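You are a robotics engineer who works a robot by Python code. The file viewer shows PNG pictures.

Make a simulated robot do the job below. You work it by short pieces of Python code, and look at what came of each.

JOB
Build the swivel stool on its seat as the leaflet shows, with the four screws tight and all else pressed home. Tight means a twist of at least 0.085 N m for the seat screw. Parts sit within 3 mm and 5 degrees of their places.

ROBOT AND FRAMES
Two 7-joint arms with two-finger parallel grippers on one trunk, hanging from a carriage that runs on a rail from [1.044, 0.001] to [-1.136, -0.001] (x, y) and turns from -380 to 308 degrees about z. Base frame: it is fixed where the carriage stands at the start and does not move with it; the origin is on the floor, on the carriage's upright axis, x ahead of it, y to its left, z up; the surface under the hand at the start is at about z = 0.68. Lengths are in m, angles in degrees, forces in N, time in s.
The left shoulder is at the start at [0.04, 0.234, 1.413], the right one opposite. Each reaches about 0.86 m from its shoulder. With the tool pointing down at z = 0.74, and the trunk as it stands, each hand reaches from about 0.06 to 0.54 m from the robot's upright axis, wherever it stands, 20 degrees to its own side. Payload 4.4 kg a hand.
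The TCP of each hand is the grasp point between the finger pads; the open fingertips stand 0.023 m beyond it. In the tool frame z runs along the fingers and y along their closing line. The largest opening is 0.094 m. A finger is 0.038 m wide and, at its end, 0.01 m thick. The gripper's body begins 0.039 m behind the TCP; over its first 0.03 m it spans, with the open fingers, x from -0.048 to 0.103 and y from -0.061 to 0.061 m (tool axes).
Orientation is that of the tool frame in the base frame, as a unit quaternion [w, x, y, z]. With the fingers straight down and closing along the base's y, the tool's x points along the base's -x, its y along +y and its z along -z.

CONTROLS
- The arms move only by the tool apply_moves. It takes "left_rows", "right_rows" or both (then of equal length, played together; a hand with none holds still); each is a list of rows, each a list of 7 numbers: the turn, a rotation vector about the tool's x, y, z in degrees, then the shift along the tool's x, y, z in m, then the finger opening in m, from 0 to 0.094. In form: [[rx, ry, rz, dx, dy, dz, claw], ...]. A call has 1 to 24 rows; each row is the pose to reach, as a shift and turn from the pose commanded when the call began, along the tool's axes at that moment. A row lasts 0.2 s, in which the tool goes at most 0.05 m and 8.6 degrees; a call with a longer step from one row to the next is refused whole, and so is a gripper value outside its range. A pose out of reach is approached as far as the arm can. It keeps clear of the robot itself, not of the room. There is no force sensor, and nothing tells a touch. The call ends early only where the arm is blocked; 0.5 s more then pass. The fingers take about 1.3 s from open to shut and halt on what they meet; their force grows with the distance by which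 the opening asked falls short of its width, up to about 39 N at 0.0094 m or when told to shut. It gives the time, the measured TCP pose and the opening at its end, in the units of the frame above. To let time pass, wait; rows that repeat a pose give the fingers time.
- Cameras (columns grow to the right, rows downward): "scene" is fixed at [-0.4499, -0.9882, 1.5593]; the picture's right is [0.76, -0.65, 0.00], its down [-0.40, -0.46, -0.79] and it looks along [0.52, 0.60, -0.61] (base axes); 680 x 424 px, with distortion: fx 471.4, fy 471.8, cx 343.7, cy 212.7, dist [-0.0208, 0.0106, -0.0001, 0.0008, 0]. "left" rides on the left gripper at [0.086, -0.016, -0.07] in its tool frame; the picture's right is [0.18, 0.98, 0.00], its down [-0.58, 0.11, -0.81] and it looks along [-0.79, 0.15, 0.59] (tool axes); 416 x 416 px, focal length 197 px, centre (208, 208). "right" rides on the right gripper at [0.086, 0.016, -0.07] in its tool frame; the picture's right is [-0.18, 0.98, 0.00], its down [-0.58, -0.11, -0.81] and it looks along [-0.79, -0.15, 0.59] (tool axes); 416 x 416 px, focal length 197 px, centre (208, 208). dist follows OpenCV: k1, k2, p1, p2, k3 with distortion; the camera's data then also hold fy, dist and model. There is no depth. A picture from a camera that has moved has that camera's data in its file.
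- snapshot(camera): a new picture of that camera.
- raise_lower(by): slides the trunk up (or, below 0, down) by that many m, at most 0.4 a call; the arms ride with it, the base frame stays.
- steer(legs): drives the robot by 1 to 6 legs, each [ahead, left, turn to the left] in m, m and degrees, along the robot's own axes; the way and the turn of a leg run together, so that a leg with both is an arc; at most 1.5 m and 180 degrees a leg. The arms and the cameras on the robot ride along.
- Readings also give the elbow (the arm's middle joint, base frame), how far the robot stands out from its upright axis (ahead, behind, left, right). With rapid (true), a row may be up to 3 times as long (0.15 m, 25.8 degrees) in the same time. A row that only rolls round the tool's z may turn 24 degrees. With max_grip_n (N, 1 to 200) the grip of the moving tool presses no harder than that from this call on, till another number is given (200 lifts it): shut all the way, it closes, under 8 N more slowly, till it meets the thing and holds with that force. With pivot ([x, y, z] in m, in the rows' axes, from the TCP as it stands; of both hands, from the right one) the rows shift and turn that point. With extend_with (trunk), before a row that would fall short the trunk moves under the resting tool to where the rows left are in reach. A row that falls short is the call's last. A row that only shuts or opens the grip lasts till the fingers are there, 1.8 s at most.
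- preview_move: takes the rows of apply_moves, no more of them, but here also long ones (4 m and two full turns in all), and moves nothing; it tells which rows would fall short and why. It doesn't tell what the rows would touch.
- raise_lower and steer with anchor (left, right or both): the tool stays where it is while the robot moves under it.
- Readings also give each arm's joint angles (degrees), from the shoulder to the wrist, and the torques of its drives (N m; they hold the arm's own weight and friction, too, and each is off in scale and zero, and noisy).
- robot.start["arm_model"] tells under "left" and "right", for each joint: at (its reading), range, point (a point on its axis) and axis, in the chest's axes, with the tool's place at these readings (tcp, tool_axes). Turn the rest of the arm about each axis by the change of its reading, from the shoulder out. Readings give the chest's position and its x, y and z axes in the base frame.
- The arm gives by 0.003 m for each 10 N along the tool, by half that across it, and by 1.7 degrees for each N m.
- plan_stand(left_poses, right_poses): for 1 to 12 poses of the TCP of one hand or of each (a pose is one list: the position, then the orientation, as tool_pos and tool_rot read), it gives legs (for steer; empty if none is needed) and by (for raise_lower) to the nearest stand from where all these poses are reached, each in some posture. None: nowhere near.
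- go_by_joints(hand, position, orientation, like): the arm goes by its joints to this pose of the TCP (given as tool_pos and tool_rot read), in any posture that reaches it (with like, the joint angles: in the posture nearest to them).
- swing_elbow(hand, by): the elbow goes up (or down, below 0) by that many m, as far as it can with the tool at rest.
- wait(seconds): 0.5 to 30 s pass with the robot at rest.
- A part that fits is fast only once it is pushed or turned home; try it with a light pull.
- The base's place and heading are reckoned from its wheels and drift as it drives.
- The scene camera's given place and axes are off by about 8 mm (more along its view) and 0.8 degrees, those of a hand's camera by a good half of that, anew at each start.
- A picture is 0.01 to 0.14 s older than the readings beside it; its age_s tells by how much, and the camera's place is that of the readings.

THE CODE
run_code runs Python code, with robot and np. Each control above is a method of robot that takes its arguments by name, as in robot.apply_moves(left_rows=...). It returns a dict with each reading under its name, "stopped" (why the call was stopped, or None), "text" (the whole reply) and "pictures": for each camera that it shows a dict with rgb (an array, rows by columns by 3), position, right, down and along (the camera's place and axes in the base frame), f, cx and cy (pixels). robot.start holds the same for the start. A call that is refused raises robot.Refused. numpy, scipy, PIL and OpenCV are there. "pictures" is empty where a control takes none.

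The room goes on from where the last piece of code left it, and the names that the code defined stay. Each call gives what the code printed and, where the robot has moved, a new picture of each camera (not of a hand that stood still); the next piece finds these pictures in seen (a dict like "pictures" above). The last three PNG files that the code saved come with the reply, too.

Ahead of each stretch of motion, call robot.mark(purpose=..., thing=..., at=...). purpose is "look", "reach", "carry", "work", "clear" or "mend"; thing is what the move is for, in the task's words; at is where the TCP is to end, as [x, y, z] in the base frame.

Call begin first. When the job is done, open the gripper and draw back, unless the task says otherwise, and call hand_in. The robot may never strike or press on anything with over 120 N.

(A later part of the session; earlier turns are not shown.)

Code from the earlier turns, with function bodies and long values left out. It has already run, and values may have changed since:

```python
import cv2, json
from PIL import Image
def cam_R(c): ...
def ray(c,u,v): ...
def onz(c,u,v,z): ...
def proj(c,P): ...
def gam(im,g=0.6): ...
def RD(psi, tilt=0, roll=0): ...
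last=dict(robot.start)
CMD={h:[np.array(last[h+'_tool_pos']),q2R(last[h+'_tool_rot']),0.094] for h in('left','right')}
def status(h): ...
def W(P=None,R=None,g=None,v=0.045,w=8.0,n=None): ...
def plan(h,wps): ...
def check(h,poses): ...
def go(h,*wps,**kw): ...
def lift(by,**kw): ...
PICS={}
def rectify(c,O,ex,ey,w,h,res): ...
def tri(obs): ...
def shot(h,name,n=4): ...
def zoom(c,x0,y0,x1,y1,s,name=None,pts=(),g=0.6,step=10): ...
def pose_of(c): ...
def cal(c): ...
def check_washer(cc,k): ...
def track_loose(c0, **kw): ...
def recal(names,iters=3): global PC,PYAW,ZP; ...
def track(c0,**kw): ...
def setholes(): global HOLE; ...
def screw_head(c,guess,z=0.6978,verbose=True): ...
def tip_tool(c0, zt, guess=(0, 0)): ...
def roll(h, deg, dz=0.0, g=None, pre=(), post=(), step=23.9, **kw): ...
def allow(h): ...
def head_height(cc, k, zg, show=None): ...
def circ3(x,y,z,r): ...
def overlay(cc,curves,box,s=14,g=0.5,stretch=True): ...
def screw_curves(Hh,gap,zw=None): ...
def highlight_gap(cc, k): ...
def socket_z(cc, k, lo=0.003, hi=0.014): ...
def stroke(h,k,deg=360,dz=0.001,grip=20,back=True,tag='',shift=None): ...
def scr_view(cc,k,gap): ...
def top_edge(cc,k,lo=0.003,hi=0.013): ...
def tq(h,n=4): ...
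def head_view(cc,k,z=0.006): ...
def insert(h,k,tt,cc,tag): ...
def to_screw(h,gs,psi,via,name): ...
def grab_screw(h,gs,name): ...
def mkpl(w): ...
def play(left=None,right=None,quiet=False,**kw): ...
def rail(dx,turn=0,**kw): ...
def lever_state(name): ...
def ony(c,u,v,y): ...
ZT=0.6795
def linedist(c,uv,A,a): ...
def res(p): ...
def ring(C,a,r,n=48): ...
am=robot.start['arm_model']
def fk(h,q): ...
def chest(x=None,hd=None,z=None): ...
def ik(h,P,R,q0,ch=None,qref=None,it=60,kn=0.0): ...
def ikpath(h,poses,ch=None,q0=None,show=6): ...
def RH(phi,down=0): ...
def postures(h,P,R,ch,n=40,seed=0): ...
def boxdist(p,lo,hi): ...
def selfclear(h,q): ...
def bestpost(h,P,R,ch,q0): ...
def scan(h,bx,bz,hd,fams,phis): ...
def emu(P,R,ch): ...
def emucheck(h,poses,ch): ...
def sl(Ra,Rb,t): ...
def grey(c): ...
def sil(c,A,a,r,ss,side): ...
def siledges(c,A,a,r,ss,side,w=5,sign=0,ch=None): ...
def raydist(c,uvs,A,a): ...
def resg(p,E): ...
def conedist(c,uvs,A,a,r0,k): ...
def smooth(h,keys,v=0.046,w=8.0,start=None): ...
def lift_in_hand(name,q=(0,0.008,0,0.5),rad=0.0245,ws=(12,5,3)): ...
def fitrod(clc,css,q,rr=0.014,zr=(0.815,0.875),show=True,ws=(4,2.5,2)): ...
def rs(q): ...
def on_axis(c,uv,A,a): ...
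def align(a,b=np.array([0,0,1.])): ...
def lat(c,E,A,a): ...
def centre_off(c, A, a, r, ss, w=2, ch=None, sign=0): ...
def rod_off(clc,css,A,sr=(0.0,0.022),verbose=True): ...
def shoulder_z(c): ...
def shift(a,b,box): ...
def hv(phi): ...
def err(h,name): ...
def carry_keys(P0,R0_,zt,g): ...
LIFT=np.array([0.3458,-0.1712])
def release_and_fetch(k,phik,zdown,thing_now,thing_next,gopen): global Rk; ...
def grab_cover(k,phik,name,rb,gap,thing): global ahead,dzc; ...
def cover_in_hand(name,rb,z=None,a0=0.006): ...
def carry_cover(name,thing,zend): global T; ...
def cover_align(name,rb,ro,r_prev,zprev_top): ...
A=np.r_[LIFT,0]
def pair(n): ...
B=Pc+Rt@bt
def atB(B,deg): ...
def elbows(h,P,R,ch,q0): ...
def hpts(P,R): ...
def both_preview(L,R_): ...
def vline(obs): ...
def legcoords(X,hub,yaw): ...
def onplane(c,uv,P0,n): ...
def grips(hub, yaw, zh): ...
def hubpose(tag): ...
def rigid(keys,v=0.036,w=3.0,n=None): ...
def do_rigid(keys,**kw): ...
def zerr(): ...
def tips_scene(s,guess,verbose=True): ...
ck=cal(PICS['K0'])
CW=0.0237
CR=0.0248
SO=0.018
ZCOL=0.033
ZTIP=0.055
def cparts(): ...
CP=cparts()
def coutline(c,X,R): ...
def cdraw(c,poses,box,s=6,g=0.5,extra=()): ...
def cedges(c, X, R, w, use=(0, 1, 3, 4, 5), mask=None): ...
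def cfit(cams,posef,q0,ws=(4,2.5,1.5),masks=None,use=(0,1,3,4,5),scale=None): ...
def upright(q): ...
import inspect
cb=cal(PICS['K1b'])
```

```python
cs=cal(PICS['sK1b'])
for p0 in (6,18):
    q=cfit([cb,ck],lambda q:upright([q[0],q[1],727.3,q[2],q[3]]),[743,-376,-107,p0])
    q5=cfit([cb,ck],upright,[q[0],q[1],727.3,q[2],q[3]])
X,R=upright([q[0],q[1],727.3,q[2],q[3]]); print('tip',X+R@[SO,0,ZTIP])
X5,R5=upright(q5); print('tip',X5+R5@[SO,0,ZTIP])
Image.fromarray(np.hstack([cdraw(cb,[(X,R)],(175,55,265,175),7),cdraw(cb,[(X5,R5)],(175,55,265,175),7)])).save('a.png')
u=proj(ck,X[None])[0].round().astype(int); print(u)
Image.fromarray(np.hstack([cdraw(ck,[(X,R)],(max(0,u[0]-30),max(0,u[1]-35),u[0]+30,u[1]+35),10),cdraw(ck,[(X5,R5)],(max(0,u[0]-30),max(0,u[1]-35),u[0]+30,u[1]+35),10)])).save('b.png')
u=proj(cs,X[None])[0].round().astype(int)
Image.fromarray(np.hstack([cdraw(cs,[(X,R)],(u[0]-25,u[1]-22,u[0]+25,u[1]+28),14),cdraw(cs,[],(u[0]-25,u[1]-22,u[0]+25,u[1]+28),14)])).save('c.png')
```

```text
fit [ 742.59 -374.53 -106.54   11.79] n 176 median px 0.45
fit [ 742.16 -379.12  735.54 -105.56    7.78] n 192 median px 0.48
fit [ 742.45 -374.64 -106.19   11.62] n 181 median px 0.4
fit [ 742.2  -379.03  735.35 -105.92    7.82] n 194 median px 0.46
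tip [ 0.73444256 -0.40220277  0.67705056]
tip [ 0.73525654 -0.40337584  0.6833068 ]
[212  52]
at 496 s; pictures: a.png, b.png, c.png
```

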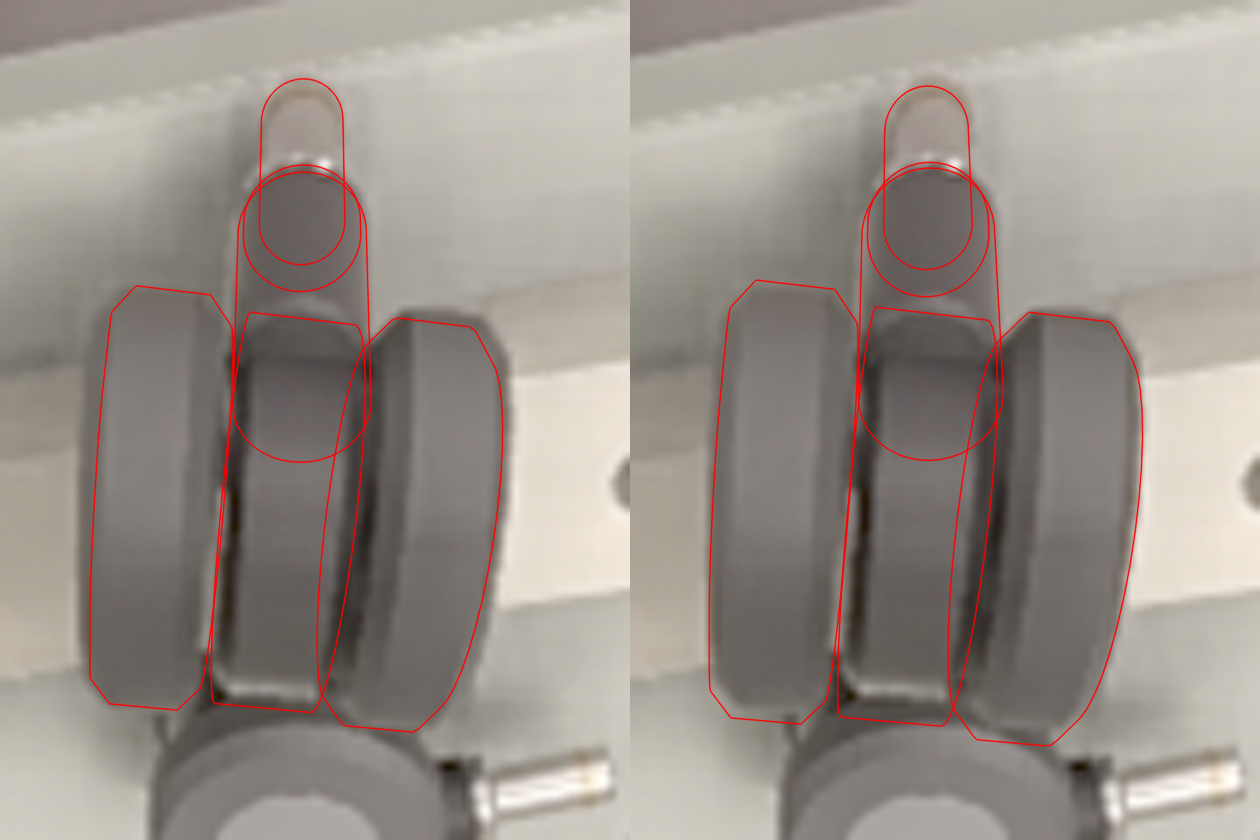

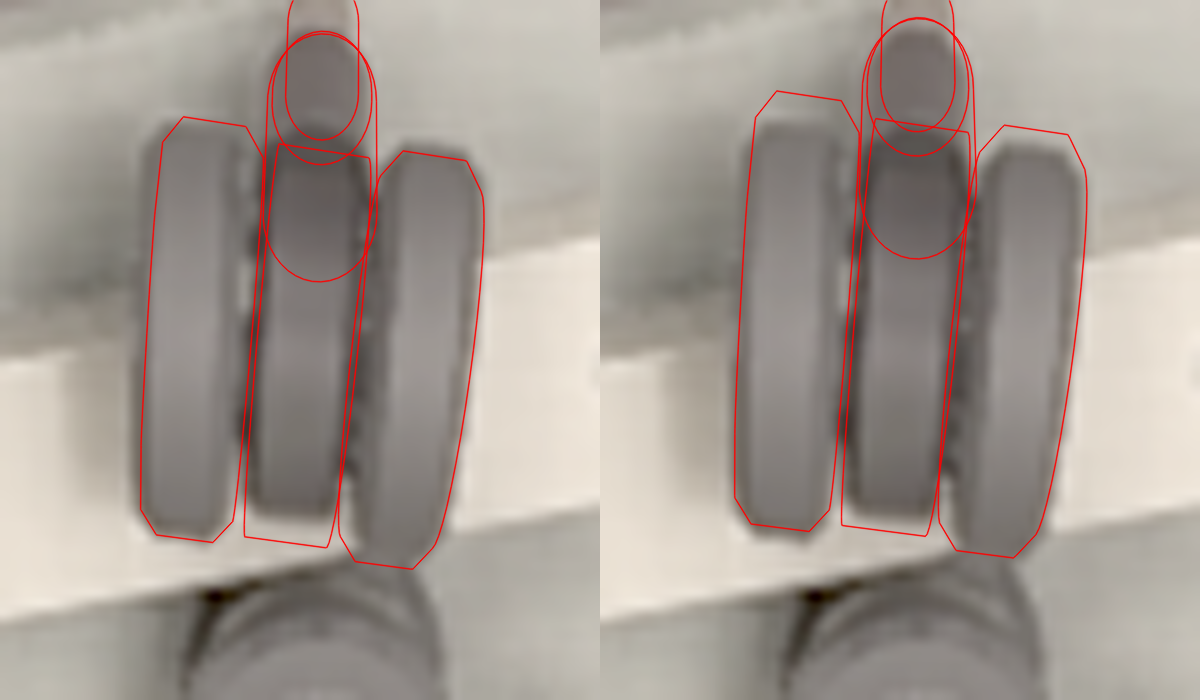

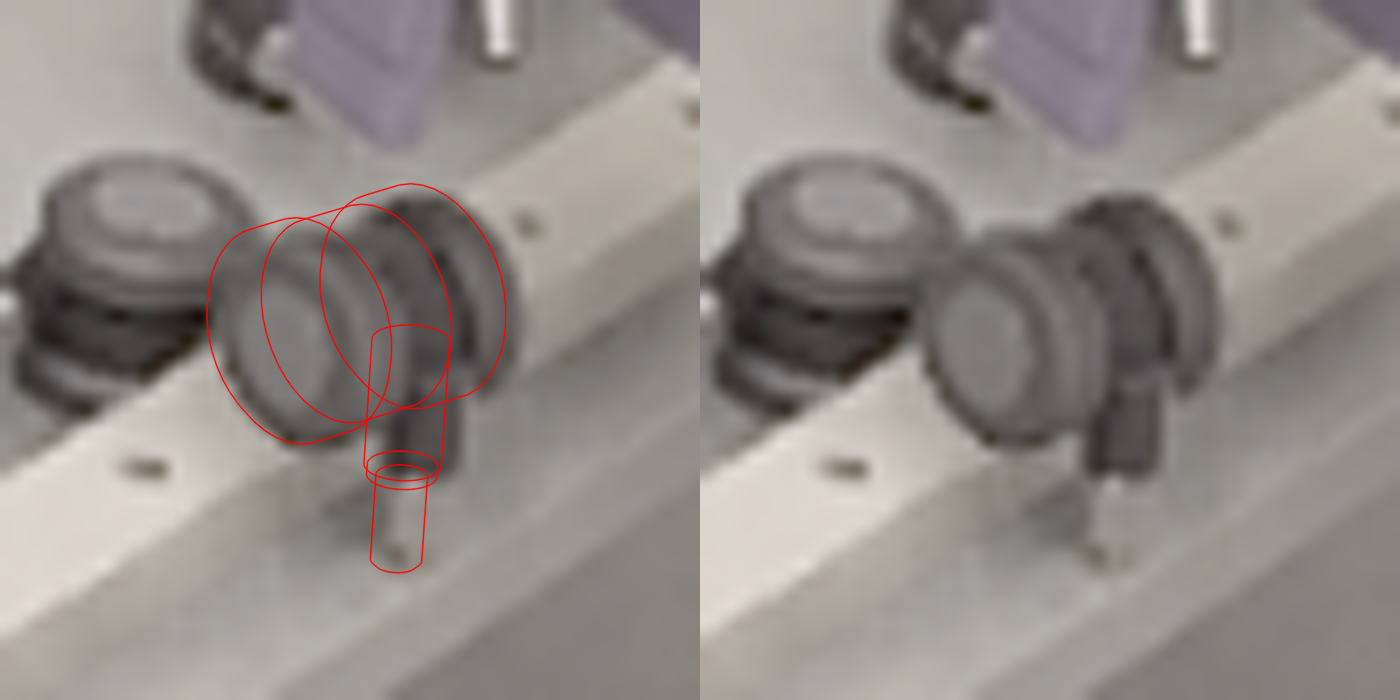

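```python
cs=cal(PICS['sK1b'])
# leaflet bottom corners on table
A=onz(cs,(152,229),ZT); B=onz(cs,(272,175),ZT); print(A,B)
def uvok(c,X):
    q=(X-c['position'])@cam_R(c); 
    if q[2]<0.03: return None
    u=proj(c,X[None])[0]
    return (u,q[2]) if 15<u[0]<400 and 15<u[1]<400 else None
X11=A+(B-A)*0.14+np.array([0,0.02,0.04]); X12=A+(B-A)*0.8+np.array([0,0.02,0.04])
for X in (X11,X12):
    L=[]
    for k,c in PICS.items():
        if c.get('hand') in('left','right'):
            r=uvok(c,X)
            if r: L.append((round(r[1],3),k,r[0].round()))
    print(sorted(L,key=lambda t:t[0])[:12])
```

```text
Traceback (most recent call last):
  File "code185", line 3, in <module>
    A=onz(cs,(152,229),ZT); B=onz(cs,(272,175),ZT); print(A,B)
TypeError: onz() missing 1 required positional argument: 'z'
at 496 s; pictures: none, as the robot has not moved
```

```python
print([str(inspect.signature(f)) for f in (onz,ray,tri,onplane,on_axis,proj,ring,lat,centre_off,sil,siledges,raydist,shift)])
A=onz(cs,152,229,ZT); B=onz(cs,272,175,ZT); print(A,B)
def uvok(c,X):
    q=(X-c['position'])@cam_R(c); 
    if q[2]<0.03: return None
    u=proj(c,X[None])[0]
    return (u,q[2]) if 15<u[0]<400 and 15<u[1]<400 else None
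X11=A+(B-A)*0.14+np.array([0,0.02,0.04]); X12=A+(B-A)*0.8+np.array([0,0.02,0.04])
for X in (X11,X12):
    L=[]
    for k,c in PICS.items():
        if c.get('hand') in('left','right'):
            r=uvok(c,X)
            if r: L.append((round(r[1],3),k,r[0].round()))
    print(sorted(L,key=lambda t:t[0])[:12])
```

```text
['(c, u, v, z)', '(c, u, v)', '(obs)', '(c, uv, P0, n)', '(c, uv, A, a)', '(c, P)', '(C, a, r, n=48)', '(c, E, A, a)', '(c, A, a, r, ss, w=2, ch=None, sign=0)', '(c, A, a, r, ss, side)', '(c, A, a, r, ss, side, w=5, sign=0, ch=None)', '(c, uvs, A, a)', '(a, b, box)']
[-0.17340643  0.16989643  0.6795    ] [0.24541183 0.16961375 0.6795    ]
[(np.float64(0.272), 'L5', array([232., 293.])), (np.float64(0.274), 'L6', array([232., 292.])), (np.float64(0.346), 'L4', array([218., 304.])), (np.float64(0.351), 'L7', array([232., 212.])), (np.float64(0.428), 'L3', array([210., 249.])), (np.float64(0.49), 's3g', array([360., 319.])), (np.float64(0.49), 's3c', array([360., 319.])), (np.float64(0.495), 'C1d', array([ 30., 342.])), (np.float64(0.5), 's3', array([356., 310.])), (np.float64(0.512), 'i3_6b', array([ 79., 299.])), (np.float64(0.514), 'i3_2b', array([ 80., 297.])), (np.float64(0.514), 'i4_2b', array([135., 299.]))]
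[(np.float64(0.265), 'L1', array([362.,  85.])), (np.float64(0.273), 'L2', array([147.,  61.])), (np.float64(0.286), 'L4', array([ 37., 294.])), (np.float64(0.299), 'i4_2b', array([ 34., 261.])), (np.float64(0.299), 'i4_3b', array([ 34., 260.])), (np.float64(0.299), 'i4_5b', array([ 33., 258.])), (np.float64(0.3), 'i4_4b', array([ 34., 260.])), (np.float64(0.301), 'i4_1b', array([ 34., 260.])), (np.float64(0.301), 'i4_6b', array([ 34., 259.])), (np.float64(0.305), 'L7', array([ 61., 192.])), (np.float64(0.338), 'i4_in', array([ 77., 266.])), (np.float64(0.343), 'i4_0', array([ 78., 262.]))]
at 496 s; pictures: none, as the robot has not moved
```

```python
best=min((np.linalg.norm(proj(cs,(A+h*np.array([0,np.sin(t),np.cos(t)]))[None])[0]-[105,129]),h,t) for h in np.arange(0.25,0.34,0.002) for t in np.radians(np.arange(0,45,0.5)))
print(best[0],best[1],np.degrees(best[2])); up=np.array([0,np.sin(best[2]),np.cos(best[2])])
ims=[]
for k in ['L5','L7','L4','L3']:
    c=cal(PICS[k]); ims.append(gam(rectify(c,A+up*0.11+[-0.005,0,0],[1,0,0],-up,0.13,0.12,0.0002),0.9))
Image.fromarray(np.vstack([np.hstack(ims[:2]),np.hstack(ims[2:])])).save('a.png')
c=cal(PICS['L4']); Image.fromarray(rectify(c,A+up*0.31+[-0.005,0,0],[1,0,0],-up,0.44,0.32,0.00033)).save('b.png')
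```

```text
0.37314740586066136 0.30200000000000005 28.0
at 496 s; pictures: a.png, b.png
```

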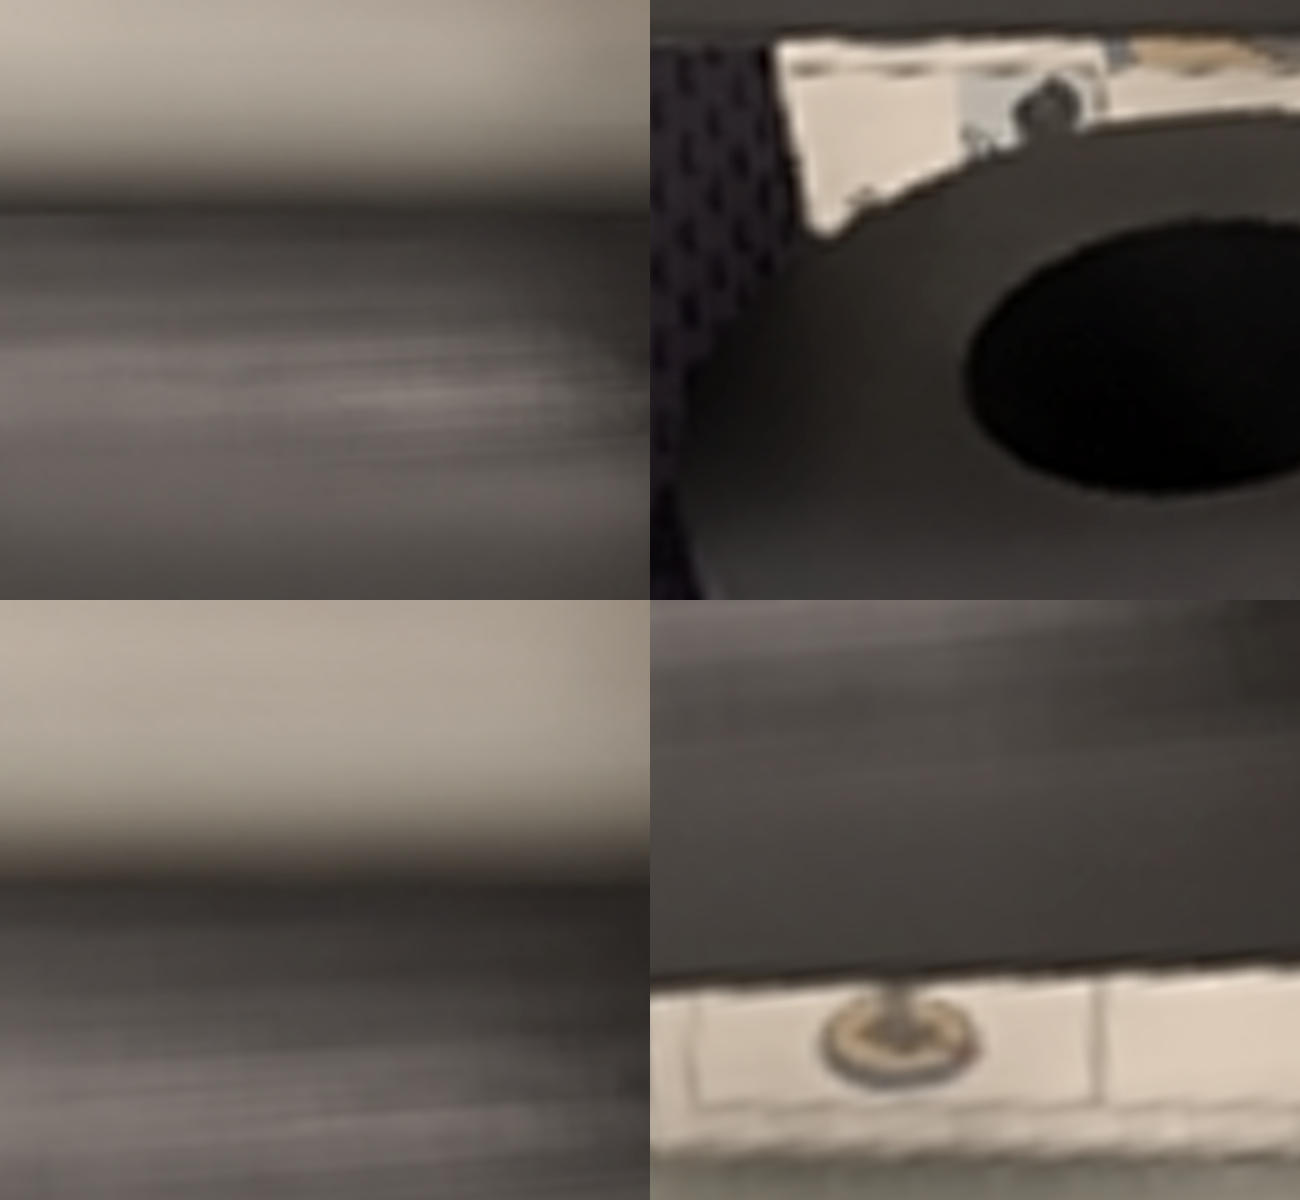

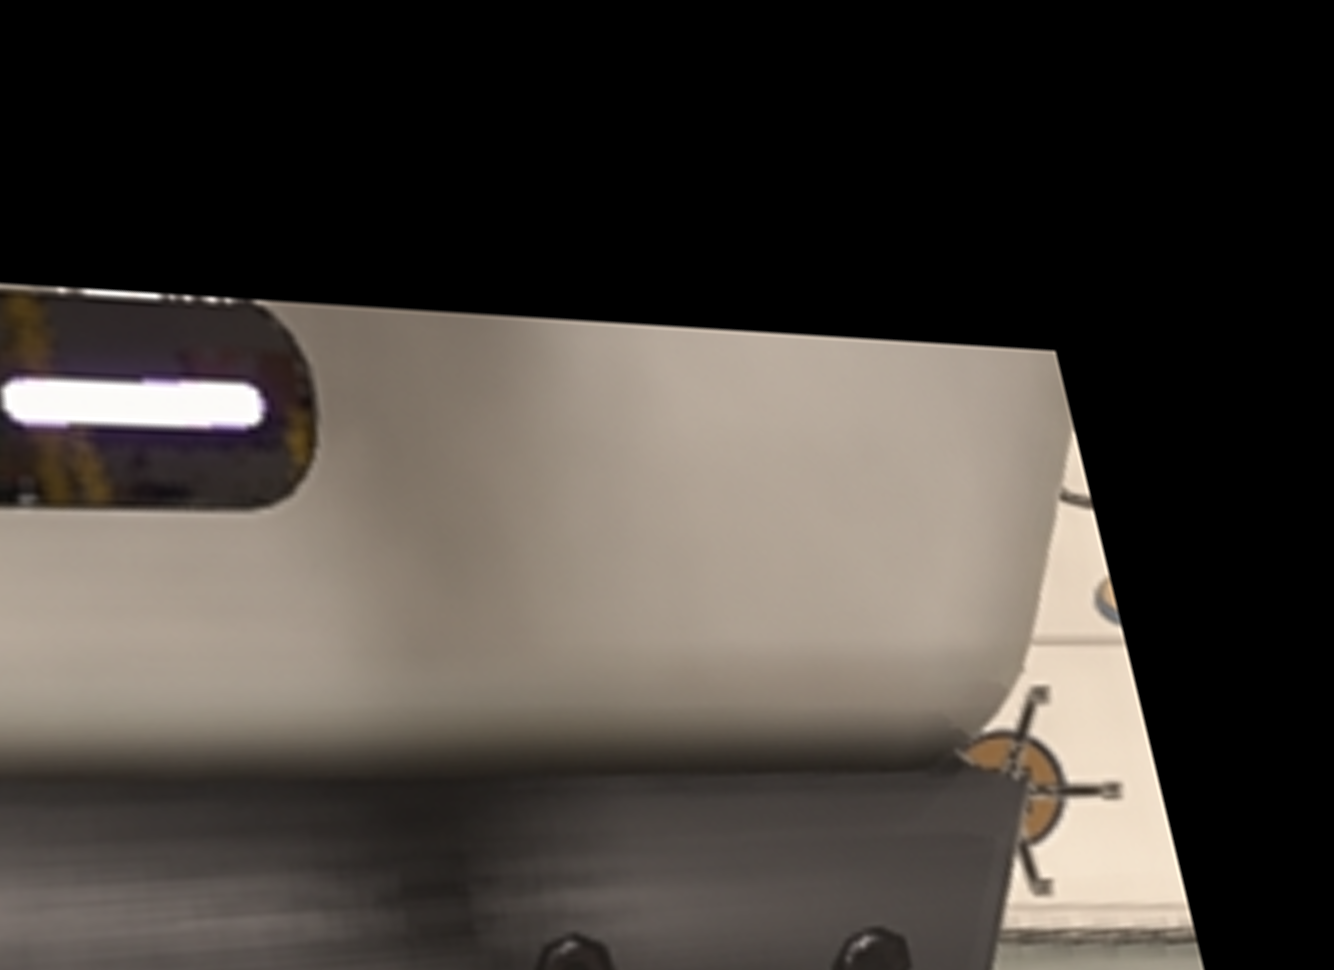

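```python
ims=[]
for k in ['L1','L2','L4','i4_2b','L7','i4_in']:
    c=cal(PICS[k]); ims.append(gam(rectify(c,A+up*0.105+[0.275,0,0],[1,0,0],-up,0.11,0.10,0.00022),0.9))
Image.fromarray(np.vstack([np.hstack(ims[:3]),np.hstack(ims[3:])])).save('a.png')
ims=[]
for k in ['L1','L2']:
    c=cal(PICS[k]); ims.append(cv2.resize(c['rgb'],None,fx=2,fy=2,interpolation=cv2.INTER_CUBIC))
Image.fromarray(np.hstack(ims)).save('b.png')
```

```text
at 496 s; pictures: a.png, b.png
```

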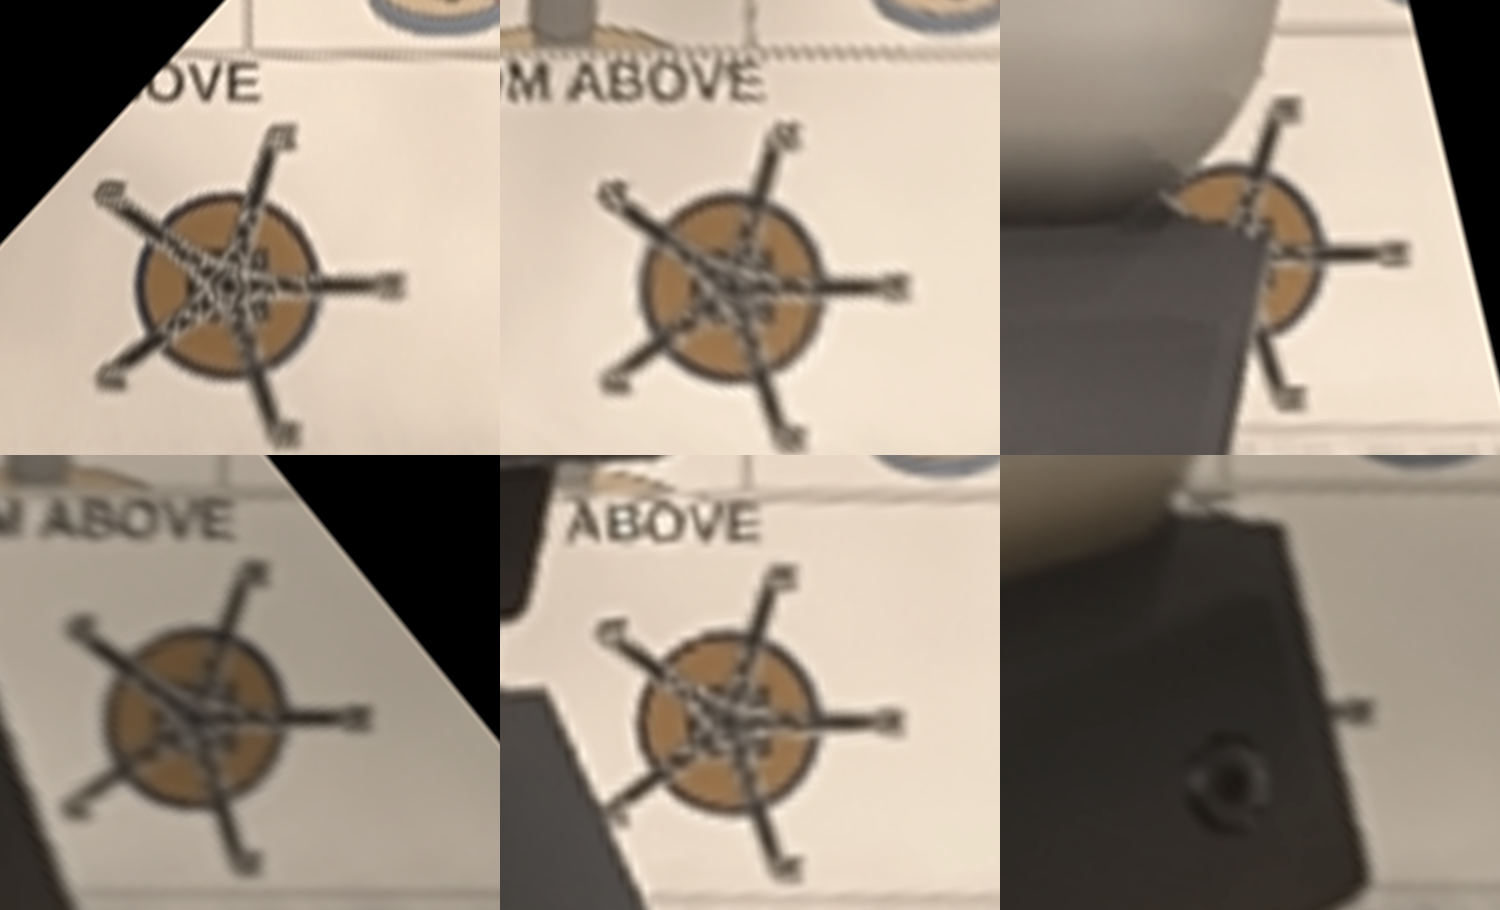

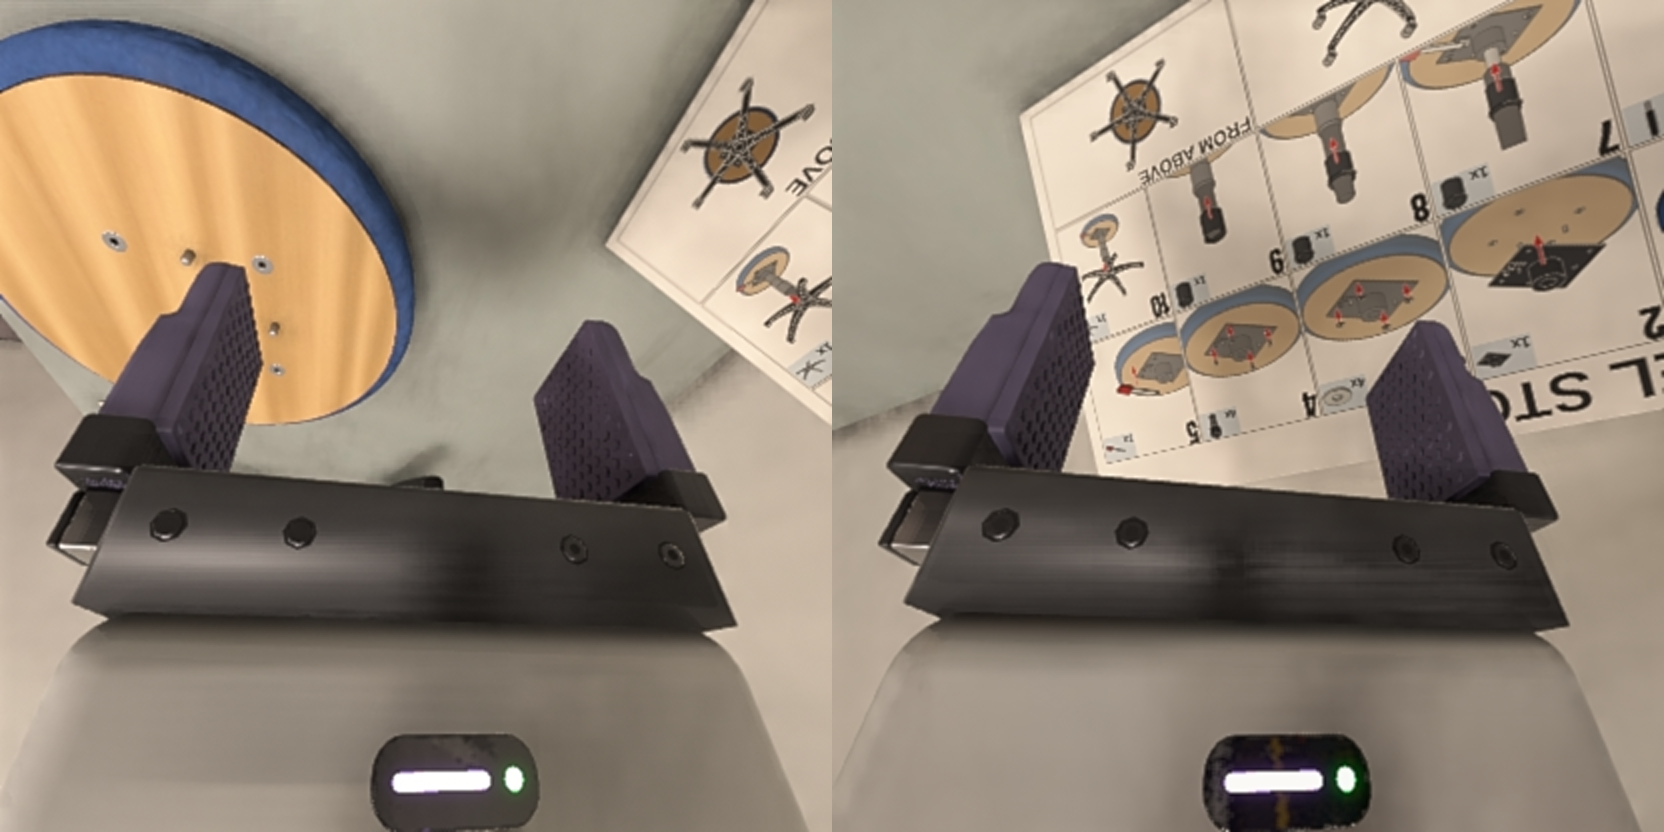

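```python
print(np.array(am['left']['range'])); p,r,pts,axs=fk('left',np.array(last['left_joint angles'])); print(np.linalg.norm(pts[3]-pts[1]),np.linalg.norm(pts[5]-pts[3]),np.linalg.norm(p-pts[5]))
SK=[np.r_[LIFT[:2]+0.297*hv(72*k)[:2],1.078] for k in range(5)]; print(np.round(SK,4))
RG=RD(74,-10); PG=np.array([0.7425,-0.3755,0.728])-RG[:,2]*0.0045; print(PG)
for k,name in[(0,'S0'),(1,'S1'),(4,'S4')]:
  for z in (1.423,1.55,1.62):
    for psi_end in (0,360):
        Pe=SK[k]+[0.018,0,0.038]
        L=[(PG,RG),(PG+[0,0,0.1],RG),(np.array([0.79,-0.33,1.19]),RD(74+(psi_end-74)*0.4)),((np.array([0.79,-0.33,1.19])+Pe+[0,0,0.06])/2,RD(74+(psi_end-74)*0.7)),(Pe+[0,0,0.05],RD(psi_end)),(Pe,RD(psi_end))]
        if z>1.43: L=L[2:]
        print(name,z,psi_end,emucheck('left',L,chest(z=z))[:230])
```

```text
[[ -66.  170.]
 [ -23.  147.]
 [-147.  147.]
 [   2.  144.]
 [-164.  164.]
 [-115.  115.]
 [-172.  172.]]
0.3758307393702575 0.3269664647411566 0.16199999927670677
[[ 0.6428 -0.1712  1.078 ]
 [ 0.4376  0.1113  1.078 ]
 [ 0.1055  0.0034  1.078 ]
 [ 0.1055 -0.3458  1.078 ]
 [ 0.4376 -0.4537  1.078 ]]
[ 0.74271539 -0.37474885  0.73243163]
S0 1.423 0 left hand would fall short: row 4, 5, 6 (row 4: joint 4 at its end (1 is at the shoulder); short by 0.023 m and 5.0 degrees; the last pose is in reach with the trunk moved by 0.05 m; with extend_with the robot looks for a place fr
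S0 1.423 360 left hand would fall short: row 4, 5, 6 (row 4: joint 3, 4, 7 at its end (1 is at the shoulder); short by 0.03 m and 82.0 degrees; the last pose is in reach with the trunk moved by 0.05 m; with extend_with the robot looks for a pl
S0 1.55 0 every row is in reach
S0 1.55 360 left hand would fall short: row 2, 3 (row 2: joint 3, 7 at its end (1 is at the shoulder); short by 0.026 m and 74.0 degrees; another posture of the arm reaches the last pose; with extend_with the robot looks for a place from whic
S0 1.62 0 every row is in reach
S0 1.62 360 left hand would fall short: row 2, 3 (row 2: joint 3, 7 at its end (1 is at the shoulder); short by 0.026 m and 73.0 degrees; another posture of the arm reaches the last pose; with extend_with the robot looks for a place from whic
S1 1.423 0 left hand would fall short: row 4, 5, 6 (row 4: joint 4 at its end (1 is at the shoulder); short by 0.204 m and 17.0 degrees; the last pose is in reach with the trunk moved by 0.05 m; with extend_with the robot looks for a place f
S1 1.423 360 left hand would fall short: row 4, 5, 6 (row 4: joint 4 at its end (1 is at the shoulder); short by 0.202 m and 199.0 degrees; the last pose is in reach with the trunk moved by 0.05 m; with extend_with the robot looks for a place 
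S1 1.55 0 left hand would fall short: row 2, 3, 4 (row 2: joint 4 at its end (1 is at the shoulder); short by 0.047 m and 4.0 degrees; another posture of the arm reaches the last pose; with extend_with the robot looks for a place from which
S1 1.55 360 left hand would fall short: row 2, 3, 4 (row 2: joint 4, 7 at its end (1 is at the shoulder); short by 0.035 m and 35.0 degrees; another posture of the arm reaches the last pose; with extend_with the robot looks for a place from w
S1 1.62 0 every row is in reach
S1 1.62 360 left hand would fall short: row 2, 3 (row 2: joint 3, 7 at its end (1 is at the shoulder); short by 0.041 m and 41.0 degrees; another posture of the arm reaches the last pose; with extend_with the robot looks for a place from whic
S4 1.423 0 left hand would fall short: row 5, 6 (row 5: joint 7 at its end (1 is at the shoulder); short by 0.091 m and 12.0 degrees; another posture of the arm reaches the last pose; with extend_with the robot looks for a place from which t
S4 1.423 360 left hand would fall short: row 4, 5, 6 (row 4: joint 7 at its end (1 is at the shoulder); short by 0.064 m and 98.0 degrees; another posture of the arm reaches the last pose; with extend_with the robot looks for a place from whic
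S4 1.55 0 left hand would fall short: row 3, 4 (row 3: joint 7 at its end (1 is at the shoulder); short by 0.086 m and 11.0 degrees; another posture of the arm reaches the last pose; with extend_with the robot looks for a place from which t
S4 1.55 360 left hand would fall short: row 2, 3, 4 (row 2: joint 3, 7 at its end (1 is at the shoulder); short by 0.055 m and 85.0 degrees; another posture of the arm reaches the last pose; with extend_with the robot looks for a place from w
S4 1.62 0 left hand would fall short: row 3, 4 (row 3: joint 7 at its end (1 is at the shoulder); short by 0.089 m and 12.0 degrees; another posture of the arm reaches the last pose; with extend_with the robot looks for a place from which t
S4 1.62 360 left hand would fall short: row 2, 3, 4 (row 2: joint 3, 7 at its end (1 is at the shoulder); short by 0.054 m and 84.0 degrees; another posture of the arm reaches the last pose; with extend_with the robot looks for a place from w
at 496 s; pictures: scene
```

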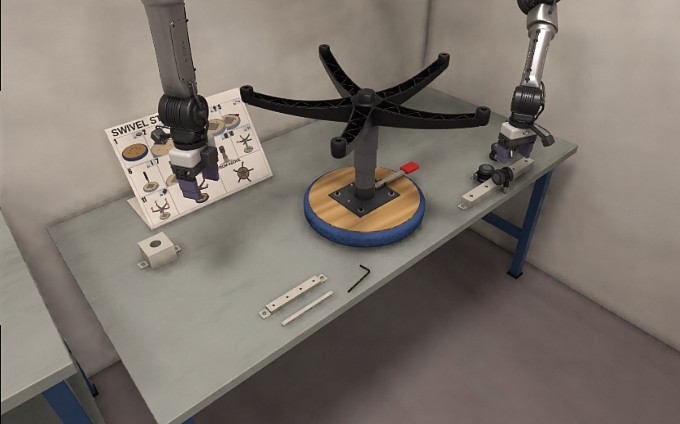

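```python
def pth(keys,start): return smooth('left',[(P,R,0.05) for P,R in keys],start=(start[0],start[1],0.05))
RB=RD(90,45)
def PB(k): return SK[k]+[0.018,-0.030,0.036]
def PA(k): return SK[k]+[0.018,0,0.038]
q_now=np.array(last['left_joint angles'])
for name,k,typ,bx,z in[('A S0',0,'A',0.535,1.55),('A S1',1,'A',0.535,1.62),('A S2',2,'A',0.2,1.6),('B S0',0,'B',0.535,1.55),('B S1',1,'B',0.535,1.62),('B S2',2,'B',0.2,1.6)]:
    ch=chest(x=bx,z=z); d=np.array([bx-0.535,0,z-1.423])
    Pe,Re=(PA(k),RD(0)) if typ=='A' else (PB(k),RB)
    st=(CMD['left'][0]+d,CMD['left'][1]); mid=np.array([0.76+d[0],-0.33,1.21])
    keys=[(mid,sl(st[1],Re,0.3)),(Pe+[0,0,0.08],Re),(Pe,Re)]
    print(name,emucheck('left',keys,ch)[:160])
    o=ikpath('left',pth(keys,st),ch,show=0); print('    ',o[-1][0].round(0),'err %.3f'%o[-1][1],'elbow',o[-1][2][3].round(2),'self %.3f'%min(selfclear('left',x[0]) for x in o))
```

```text
A S0 every row is in reach
     [  67.   22. -131.  133.   38.  -74. -153.] err 0.000 elbow [ 0.94 -0.3   1.39] self 0.049
A S1 every row is in reach
     [  25.  -18. -145.  105.   28.  -93. -126.] err 0.000 elbow [ 0.66 -0.14  1.29] self -0.028
A S2 every row is in reach
     [  41.  -17. -137.  111.   38.  -87. -130.] err 0.000 elbow [ 0.35 -0.23  1.32] self 0.005
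B S0 every row is in reach
     [  61.   25. -113.  108.   97.  -77. -108.] err 0.000 elbow [ 0.95 -0.27  1.37] self 0.137
B S1 every row is in reach
     [  26.   -2. -122.   99.   66.  -71.  -75.] err 0.000 elbow [ 0.76 -0.15  1.28] self 0.027
B S2 every row is in reach
     [  38.   -2. -117.   98.   80.  -72.  -83.] err 0.000 elbow [ 0.43 -0.22  1.3 ] self 0.040
at 496 s; pictures: scene
```

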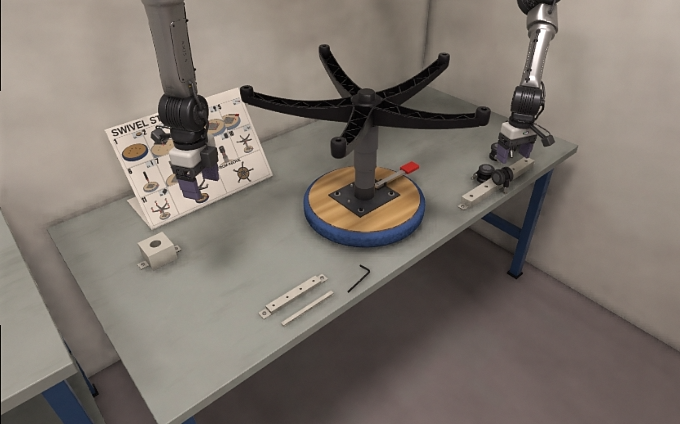

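```python
keys=[(PG-RG[:,2]*0.045,RG,0.066),(PG,RG,0.064)]
p=smooth('left',keys,v=0.022); t=check('left',p); print(len(p),t)
if t.startswith('every'):
    robot.mark(purpose='reach',thing='caster 1',at=list(map(float,PG)))
    play(left=p); c=cal(shot('left','K1c'))
    X1,R1=upright([742.5,-375.5,728,-106,10])
    Image.fromarray(cdraw(c,[(X1,R1)],(110,20,330,260),4)).save('a.png')
```

```text
5 every row is in reach
left t 498.0 P [ 0.744  -0.3738  0.7323] err mm [ 1.3  0.9 -0.1] rot err [ 0.07 -0.16  0.35] g 0.0638
   q [43.4, 19.0, -113.3, 61.0, 43.6, -33.8, -127.5] tau [16.09, -0.36, 6.32, 1.17, 0.03, 0.43, -0.03] elbow [0.907, -0.2235, 1.1516]
K1c cam-derived TCP - cmd [ 1.5  0.9 -0. ] [-0.02 -0.05  0.34]
at 498 s; pictures: scene, left, a.png
```

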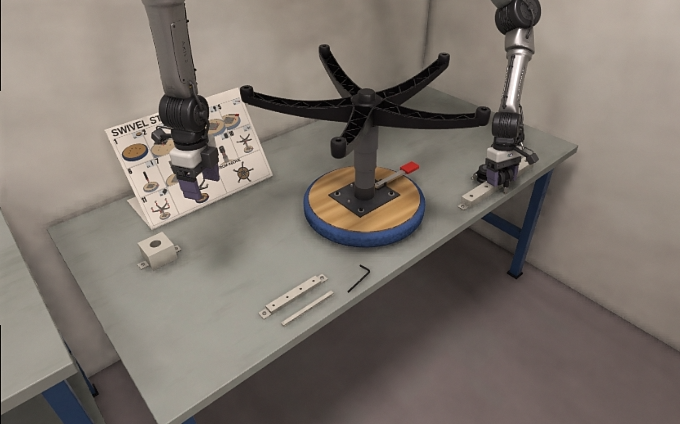

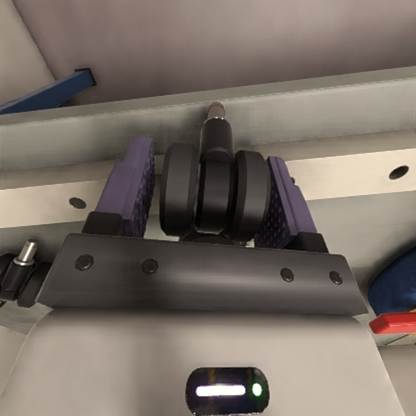

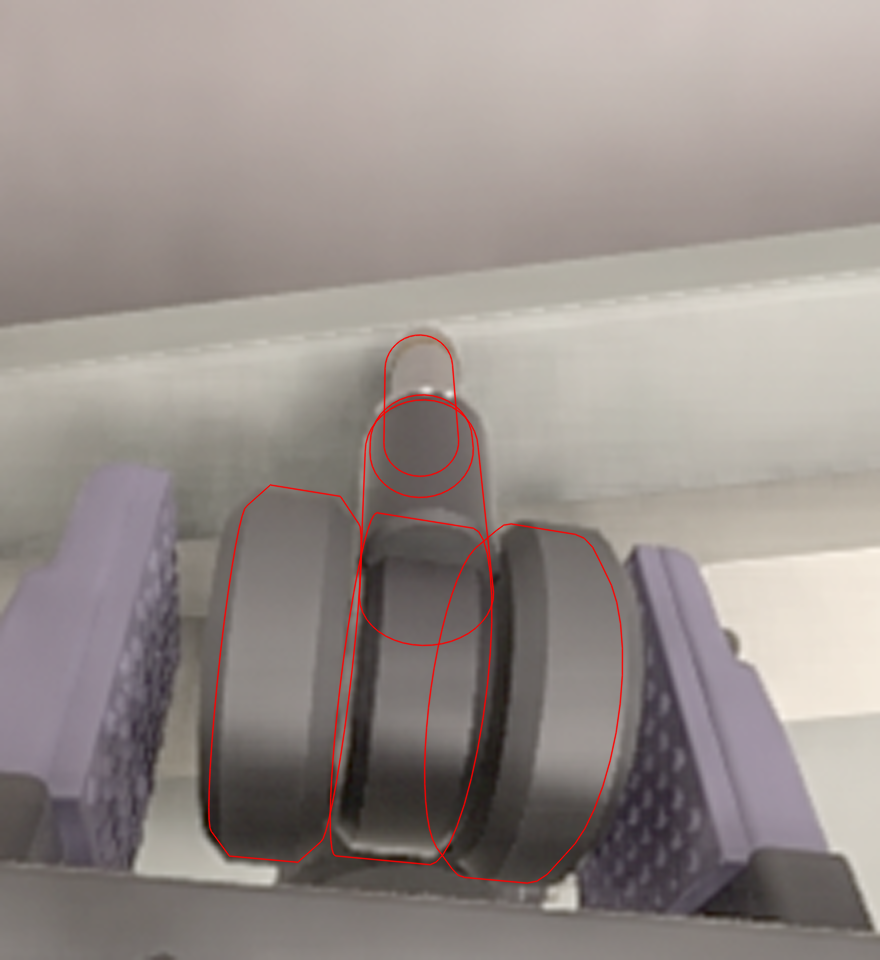

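```python
go('left',W(g=0.0,n=1),max_grip_n=200)
print(last['left_gripper_width'])
c=cal(shot('left','K1d'))
if 0.044<last['left_gripper_width']<0.056:
    robot.mark(purpose='carry',thing='caster 1',at=[0.661,-0.171,1.15])
    lift(0.18); CMD['left'][2]=0.0
    c2=cal(shot('left','K1e'))
    Image.fromarray(np.hstack([zoom(c,140,80,290,250,5),zoom(c2,140,80,290,250,5)])).save('a.png')
```

```text
left t 499.0 P [ 0.744  -0.3742  0.7323] err mm [ 1.3  0.5 -0.1] rot err [-0.37  0.21  0.08] g 0.0486
   q [43.3, 19.1, -113.2, 61.0, 43.1, -33.5, -127.3] tau [14.98, 0.32, 5.79, 1.71, 0.13, 0.44, -0.05] elbow [0.9054, -0.2203, 1.1514]
0.0486
K1d cam-derived TCP - cmd [-0.4 -0.8 -0.7] [-0.3  -0.    0.15]
t: 501.9
left_tool_pos: [0.7435, -0.3734, 0.91]
left_tool_rot: [-0.073, -0.6, 0.795, -0.054]
left_gripper_width: 0.0486
left_joint angles: [43.5, 19.0, -113.8, 61.1, 43.2, -33.3, -126.8]
left_joint torques: [17.16, 1.16, 6.75, 1.35, 0.08, 0.16, -0.12]
left_elbow: [0.9076, -0.2206, 1.3326]
right_tool_pos: [-0.1107, -0.1288, 1.1533]
right_tool_rot: [0.002, 0.499, 0.867, -0.002]
right_gripper_width: 0.0659
right_joint angles: [21.0, 101.1, -109.6, 96.8, -23.2, 3.8, 88.7]
right_joint torques: [-1.72, 19.14, 0.19, -1.38, -0.06, -0.08, -0.05]
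right_elbow: [-0.061, -0.1159, 1.6404]
trunk travel left (down, up): [-0.74, 0.03]
robot x, y, heading: [0.5362, 0.0022, -80.4]
stands out: [0.503, 0.094, 0.412, 0.714]
chest position: [0.5345, 0.0004, 1.6015]
chest axes: [[0.1653, -0.9862, 0.0], [0.9862, 0.1653, 0.0], [0.0, 0.0, 1.0]]
K1e cam-derived TCP - cmd [-0.6  0.4  0.1] [ 0.03 -0.12  0.14]
at 502 s; pictures: scene, right, left, a.png
```

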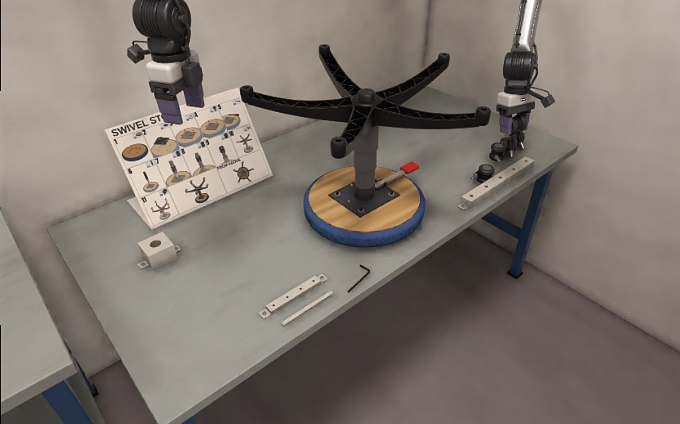

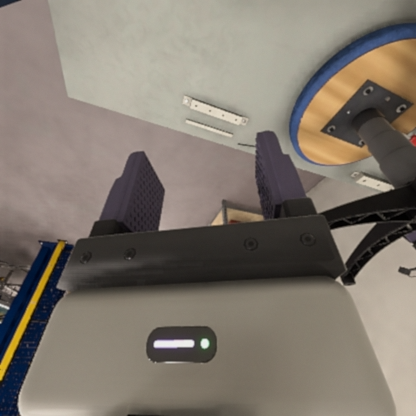

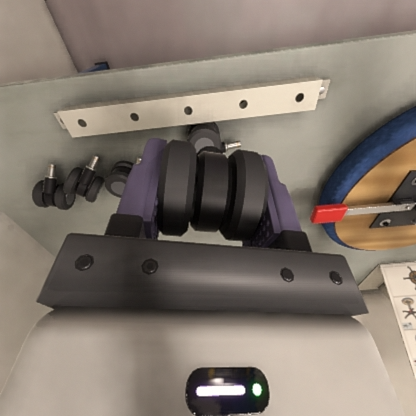

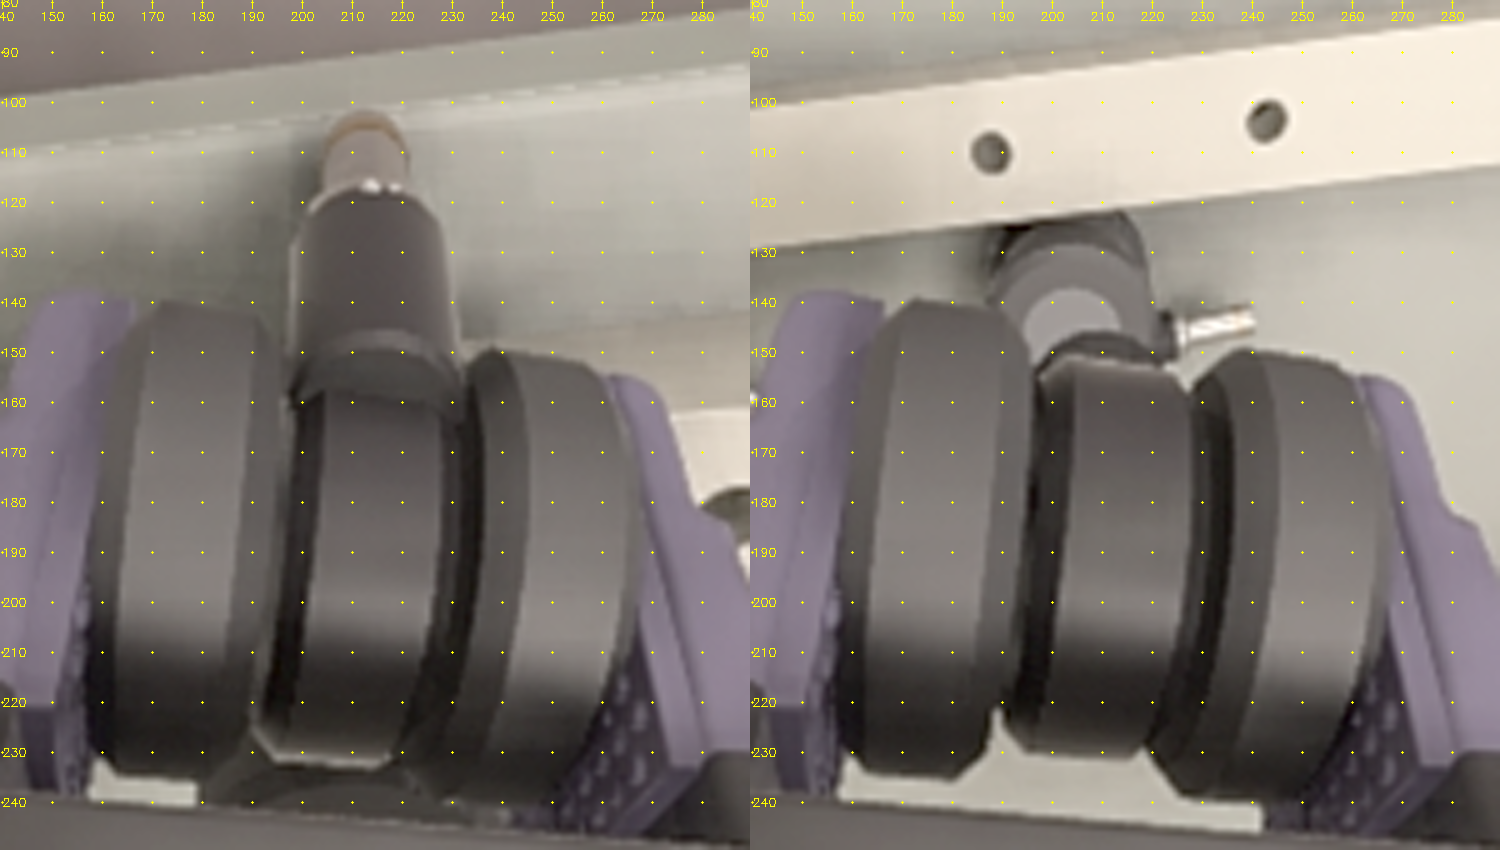

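```python
cs=cal(shot('scene','sK1e',8)); cr=cal(shot('right','rK1e',6)); c2=cal(shot('left','K1e2',6))
P,R=pose_of(c2); Xh=P+R@[0,0,0.0045]
u=proj(cs,Xh[None])[0].round().astype(int); print(u)
box=(u[0]-25,u[1]-25,u[0]+25,u[1]+35)
Image.fromarray(np.hstack([cdraw(cs,[upright([*(Xh*1000),-106,-28])],box,14),cdraw(cs,[],box,14)])).save('a.png')
u=proj(cr,Xh[None])[0]; print(u)
Image.fromarray(zoom(c2,150,100,290,250,7)).save('b.png')
```

```text
rK1e cam-derived TCP - cmd [-1.4 -1.3  0.1] [0.16 0.15 0.03]
K1e2 cam-derived TCP - cmd [-0.6  0.4  0.1] [ 0.03 -0.12  0.14]
[512 124]
[413.71612502 232.75615575]
at 502 s; pictures: a.png, b.png
```

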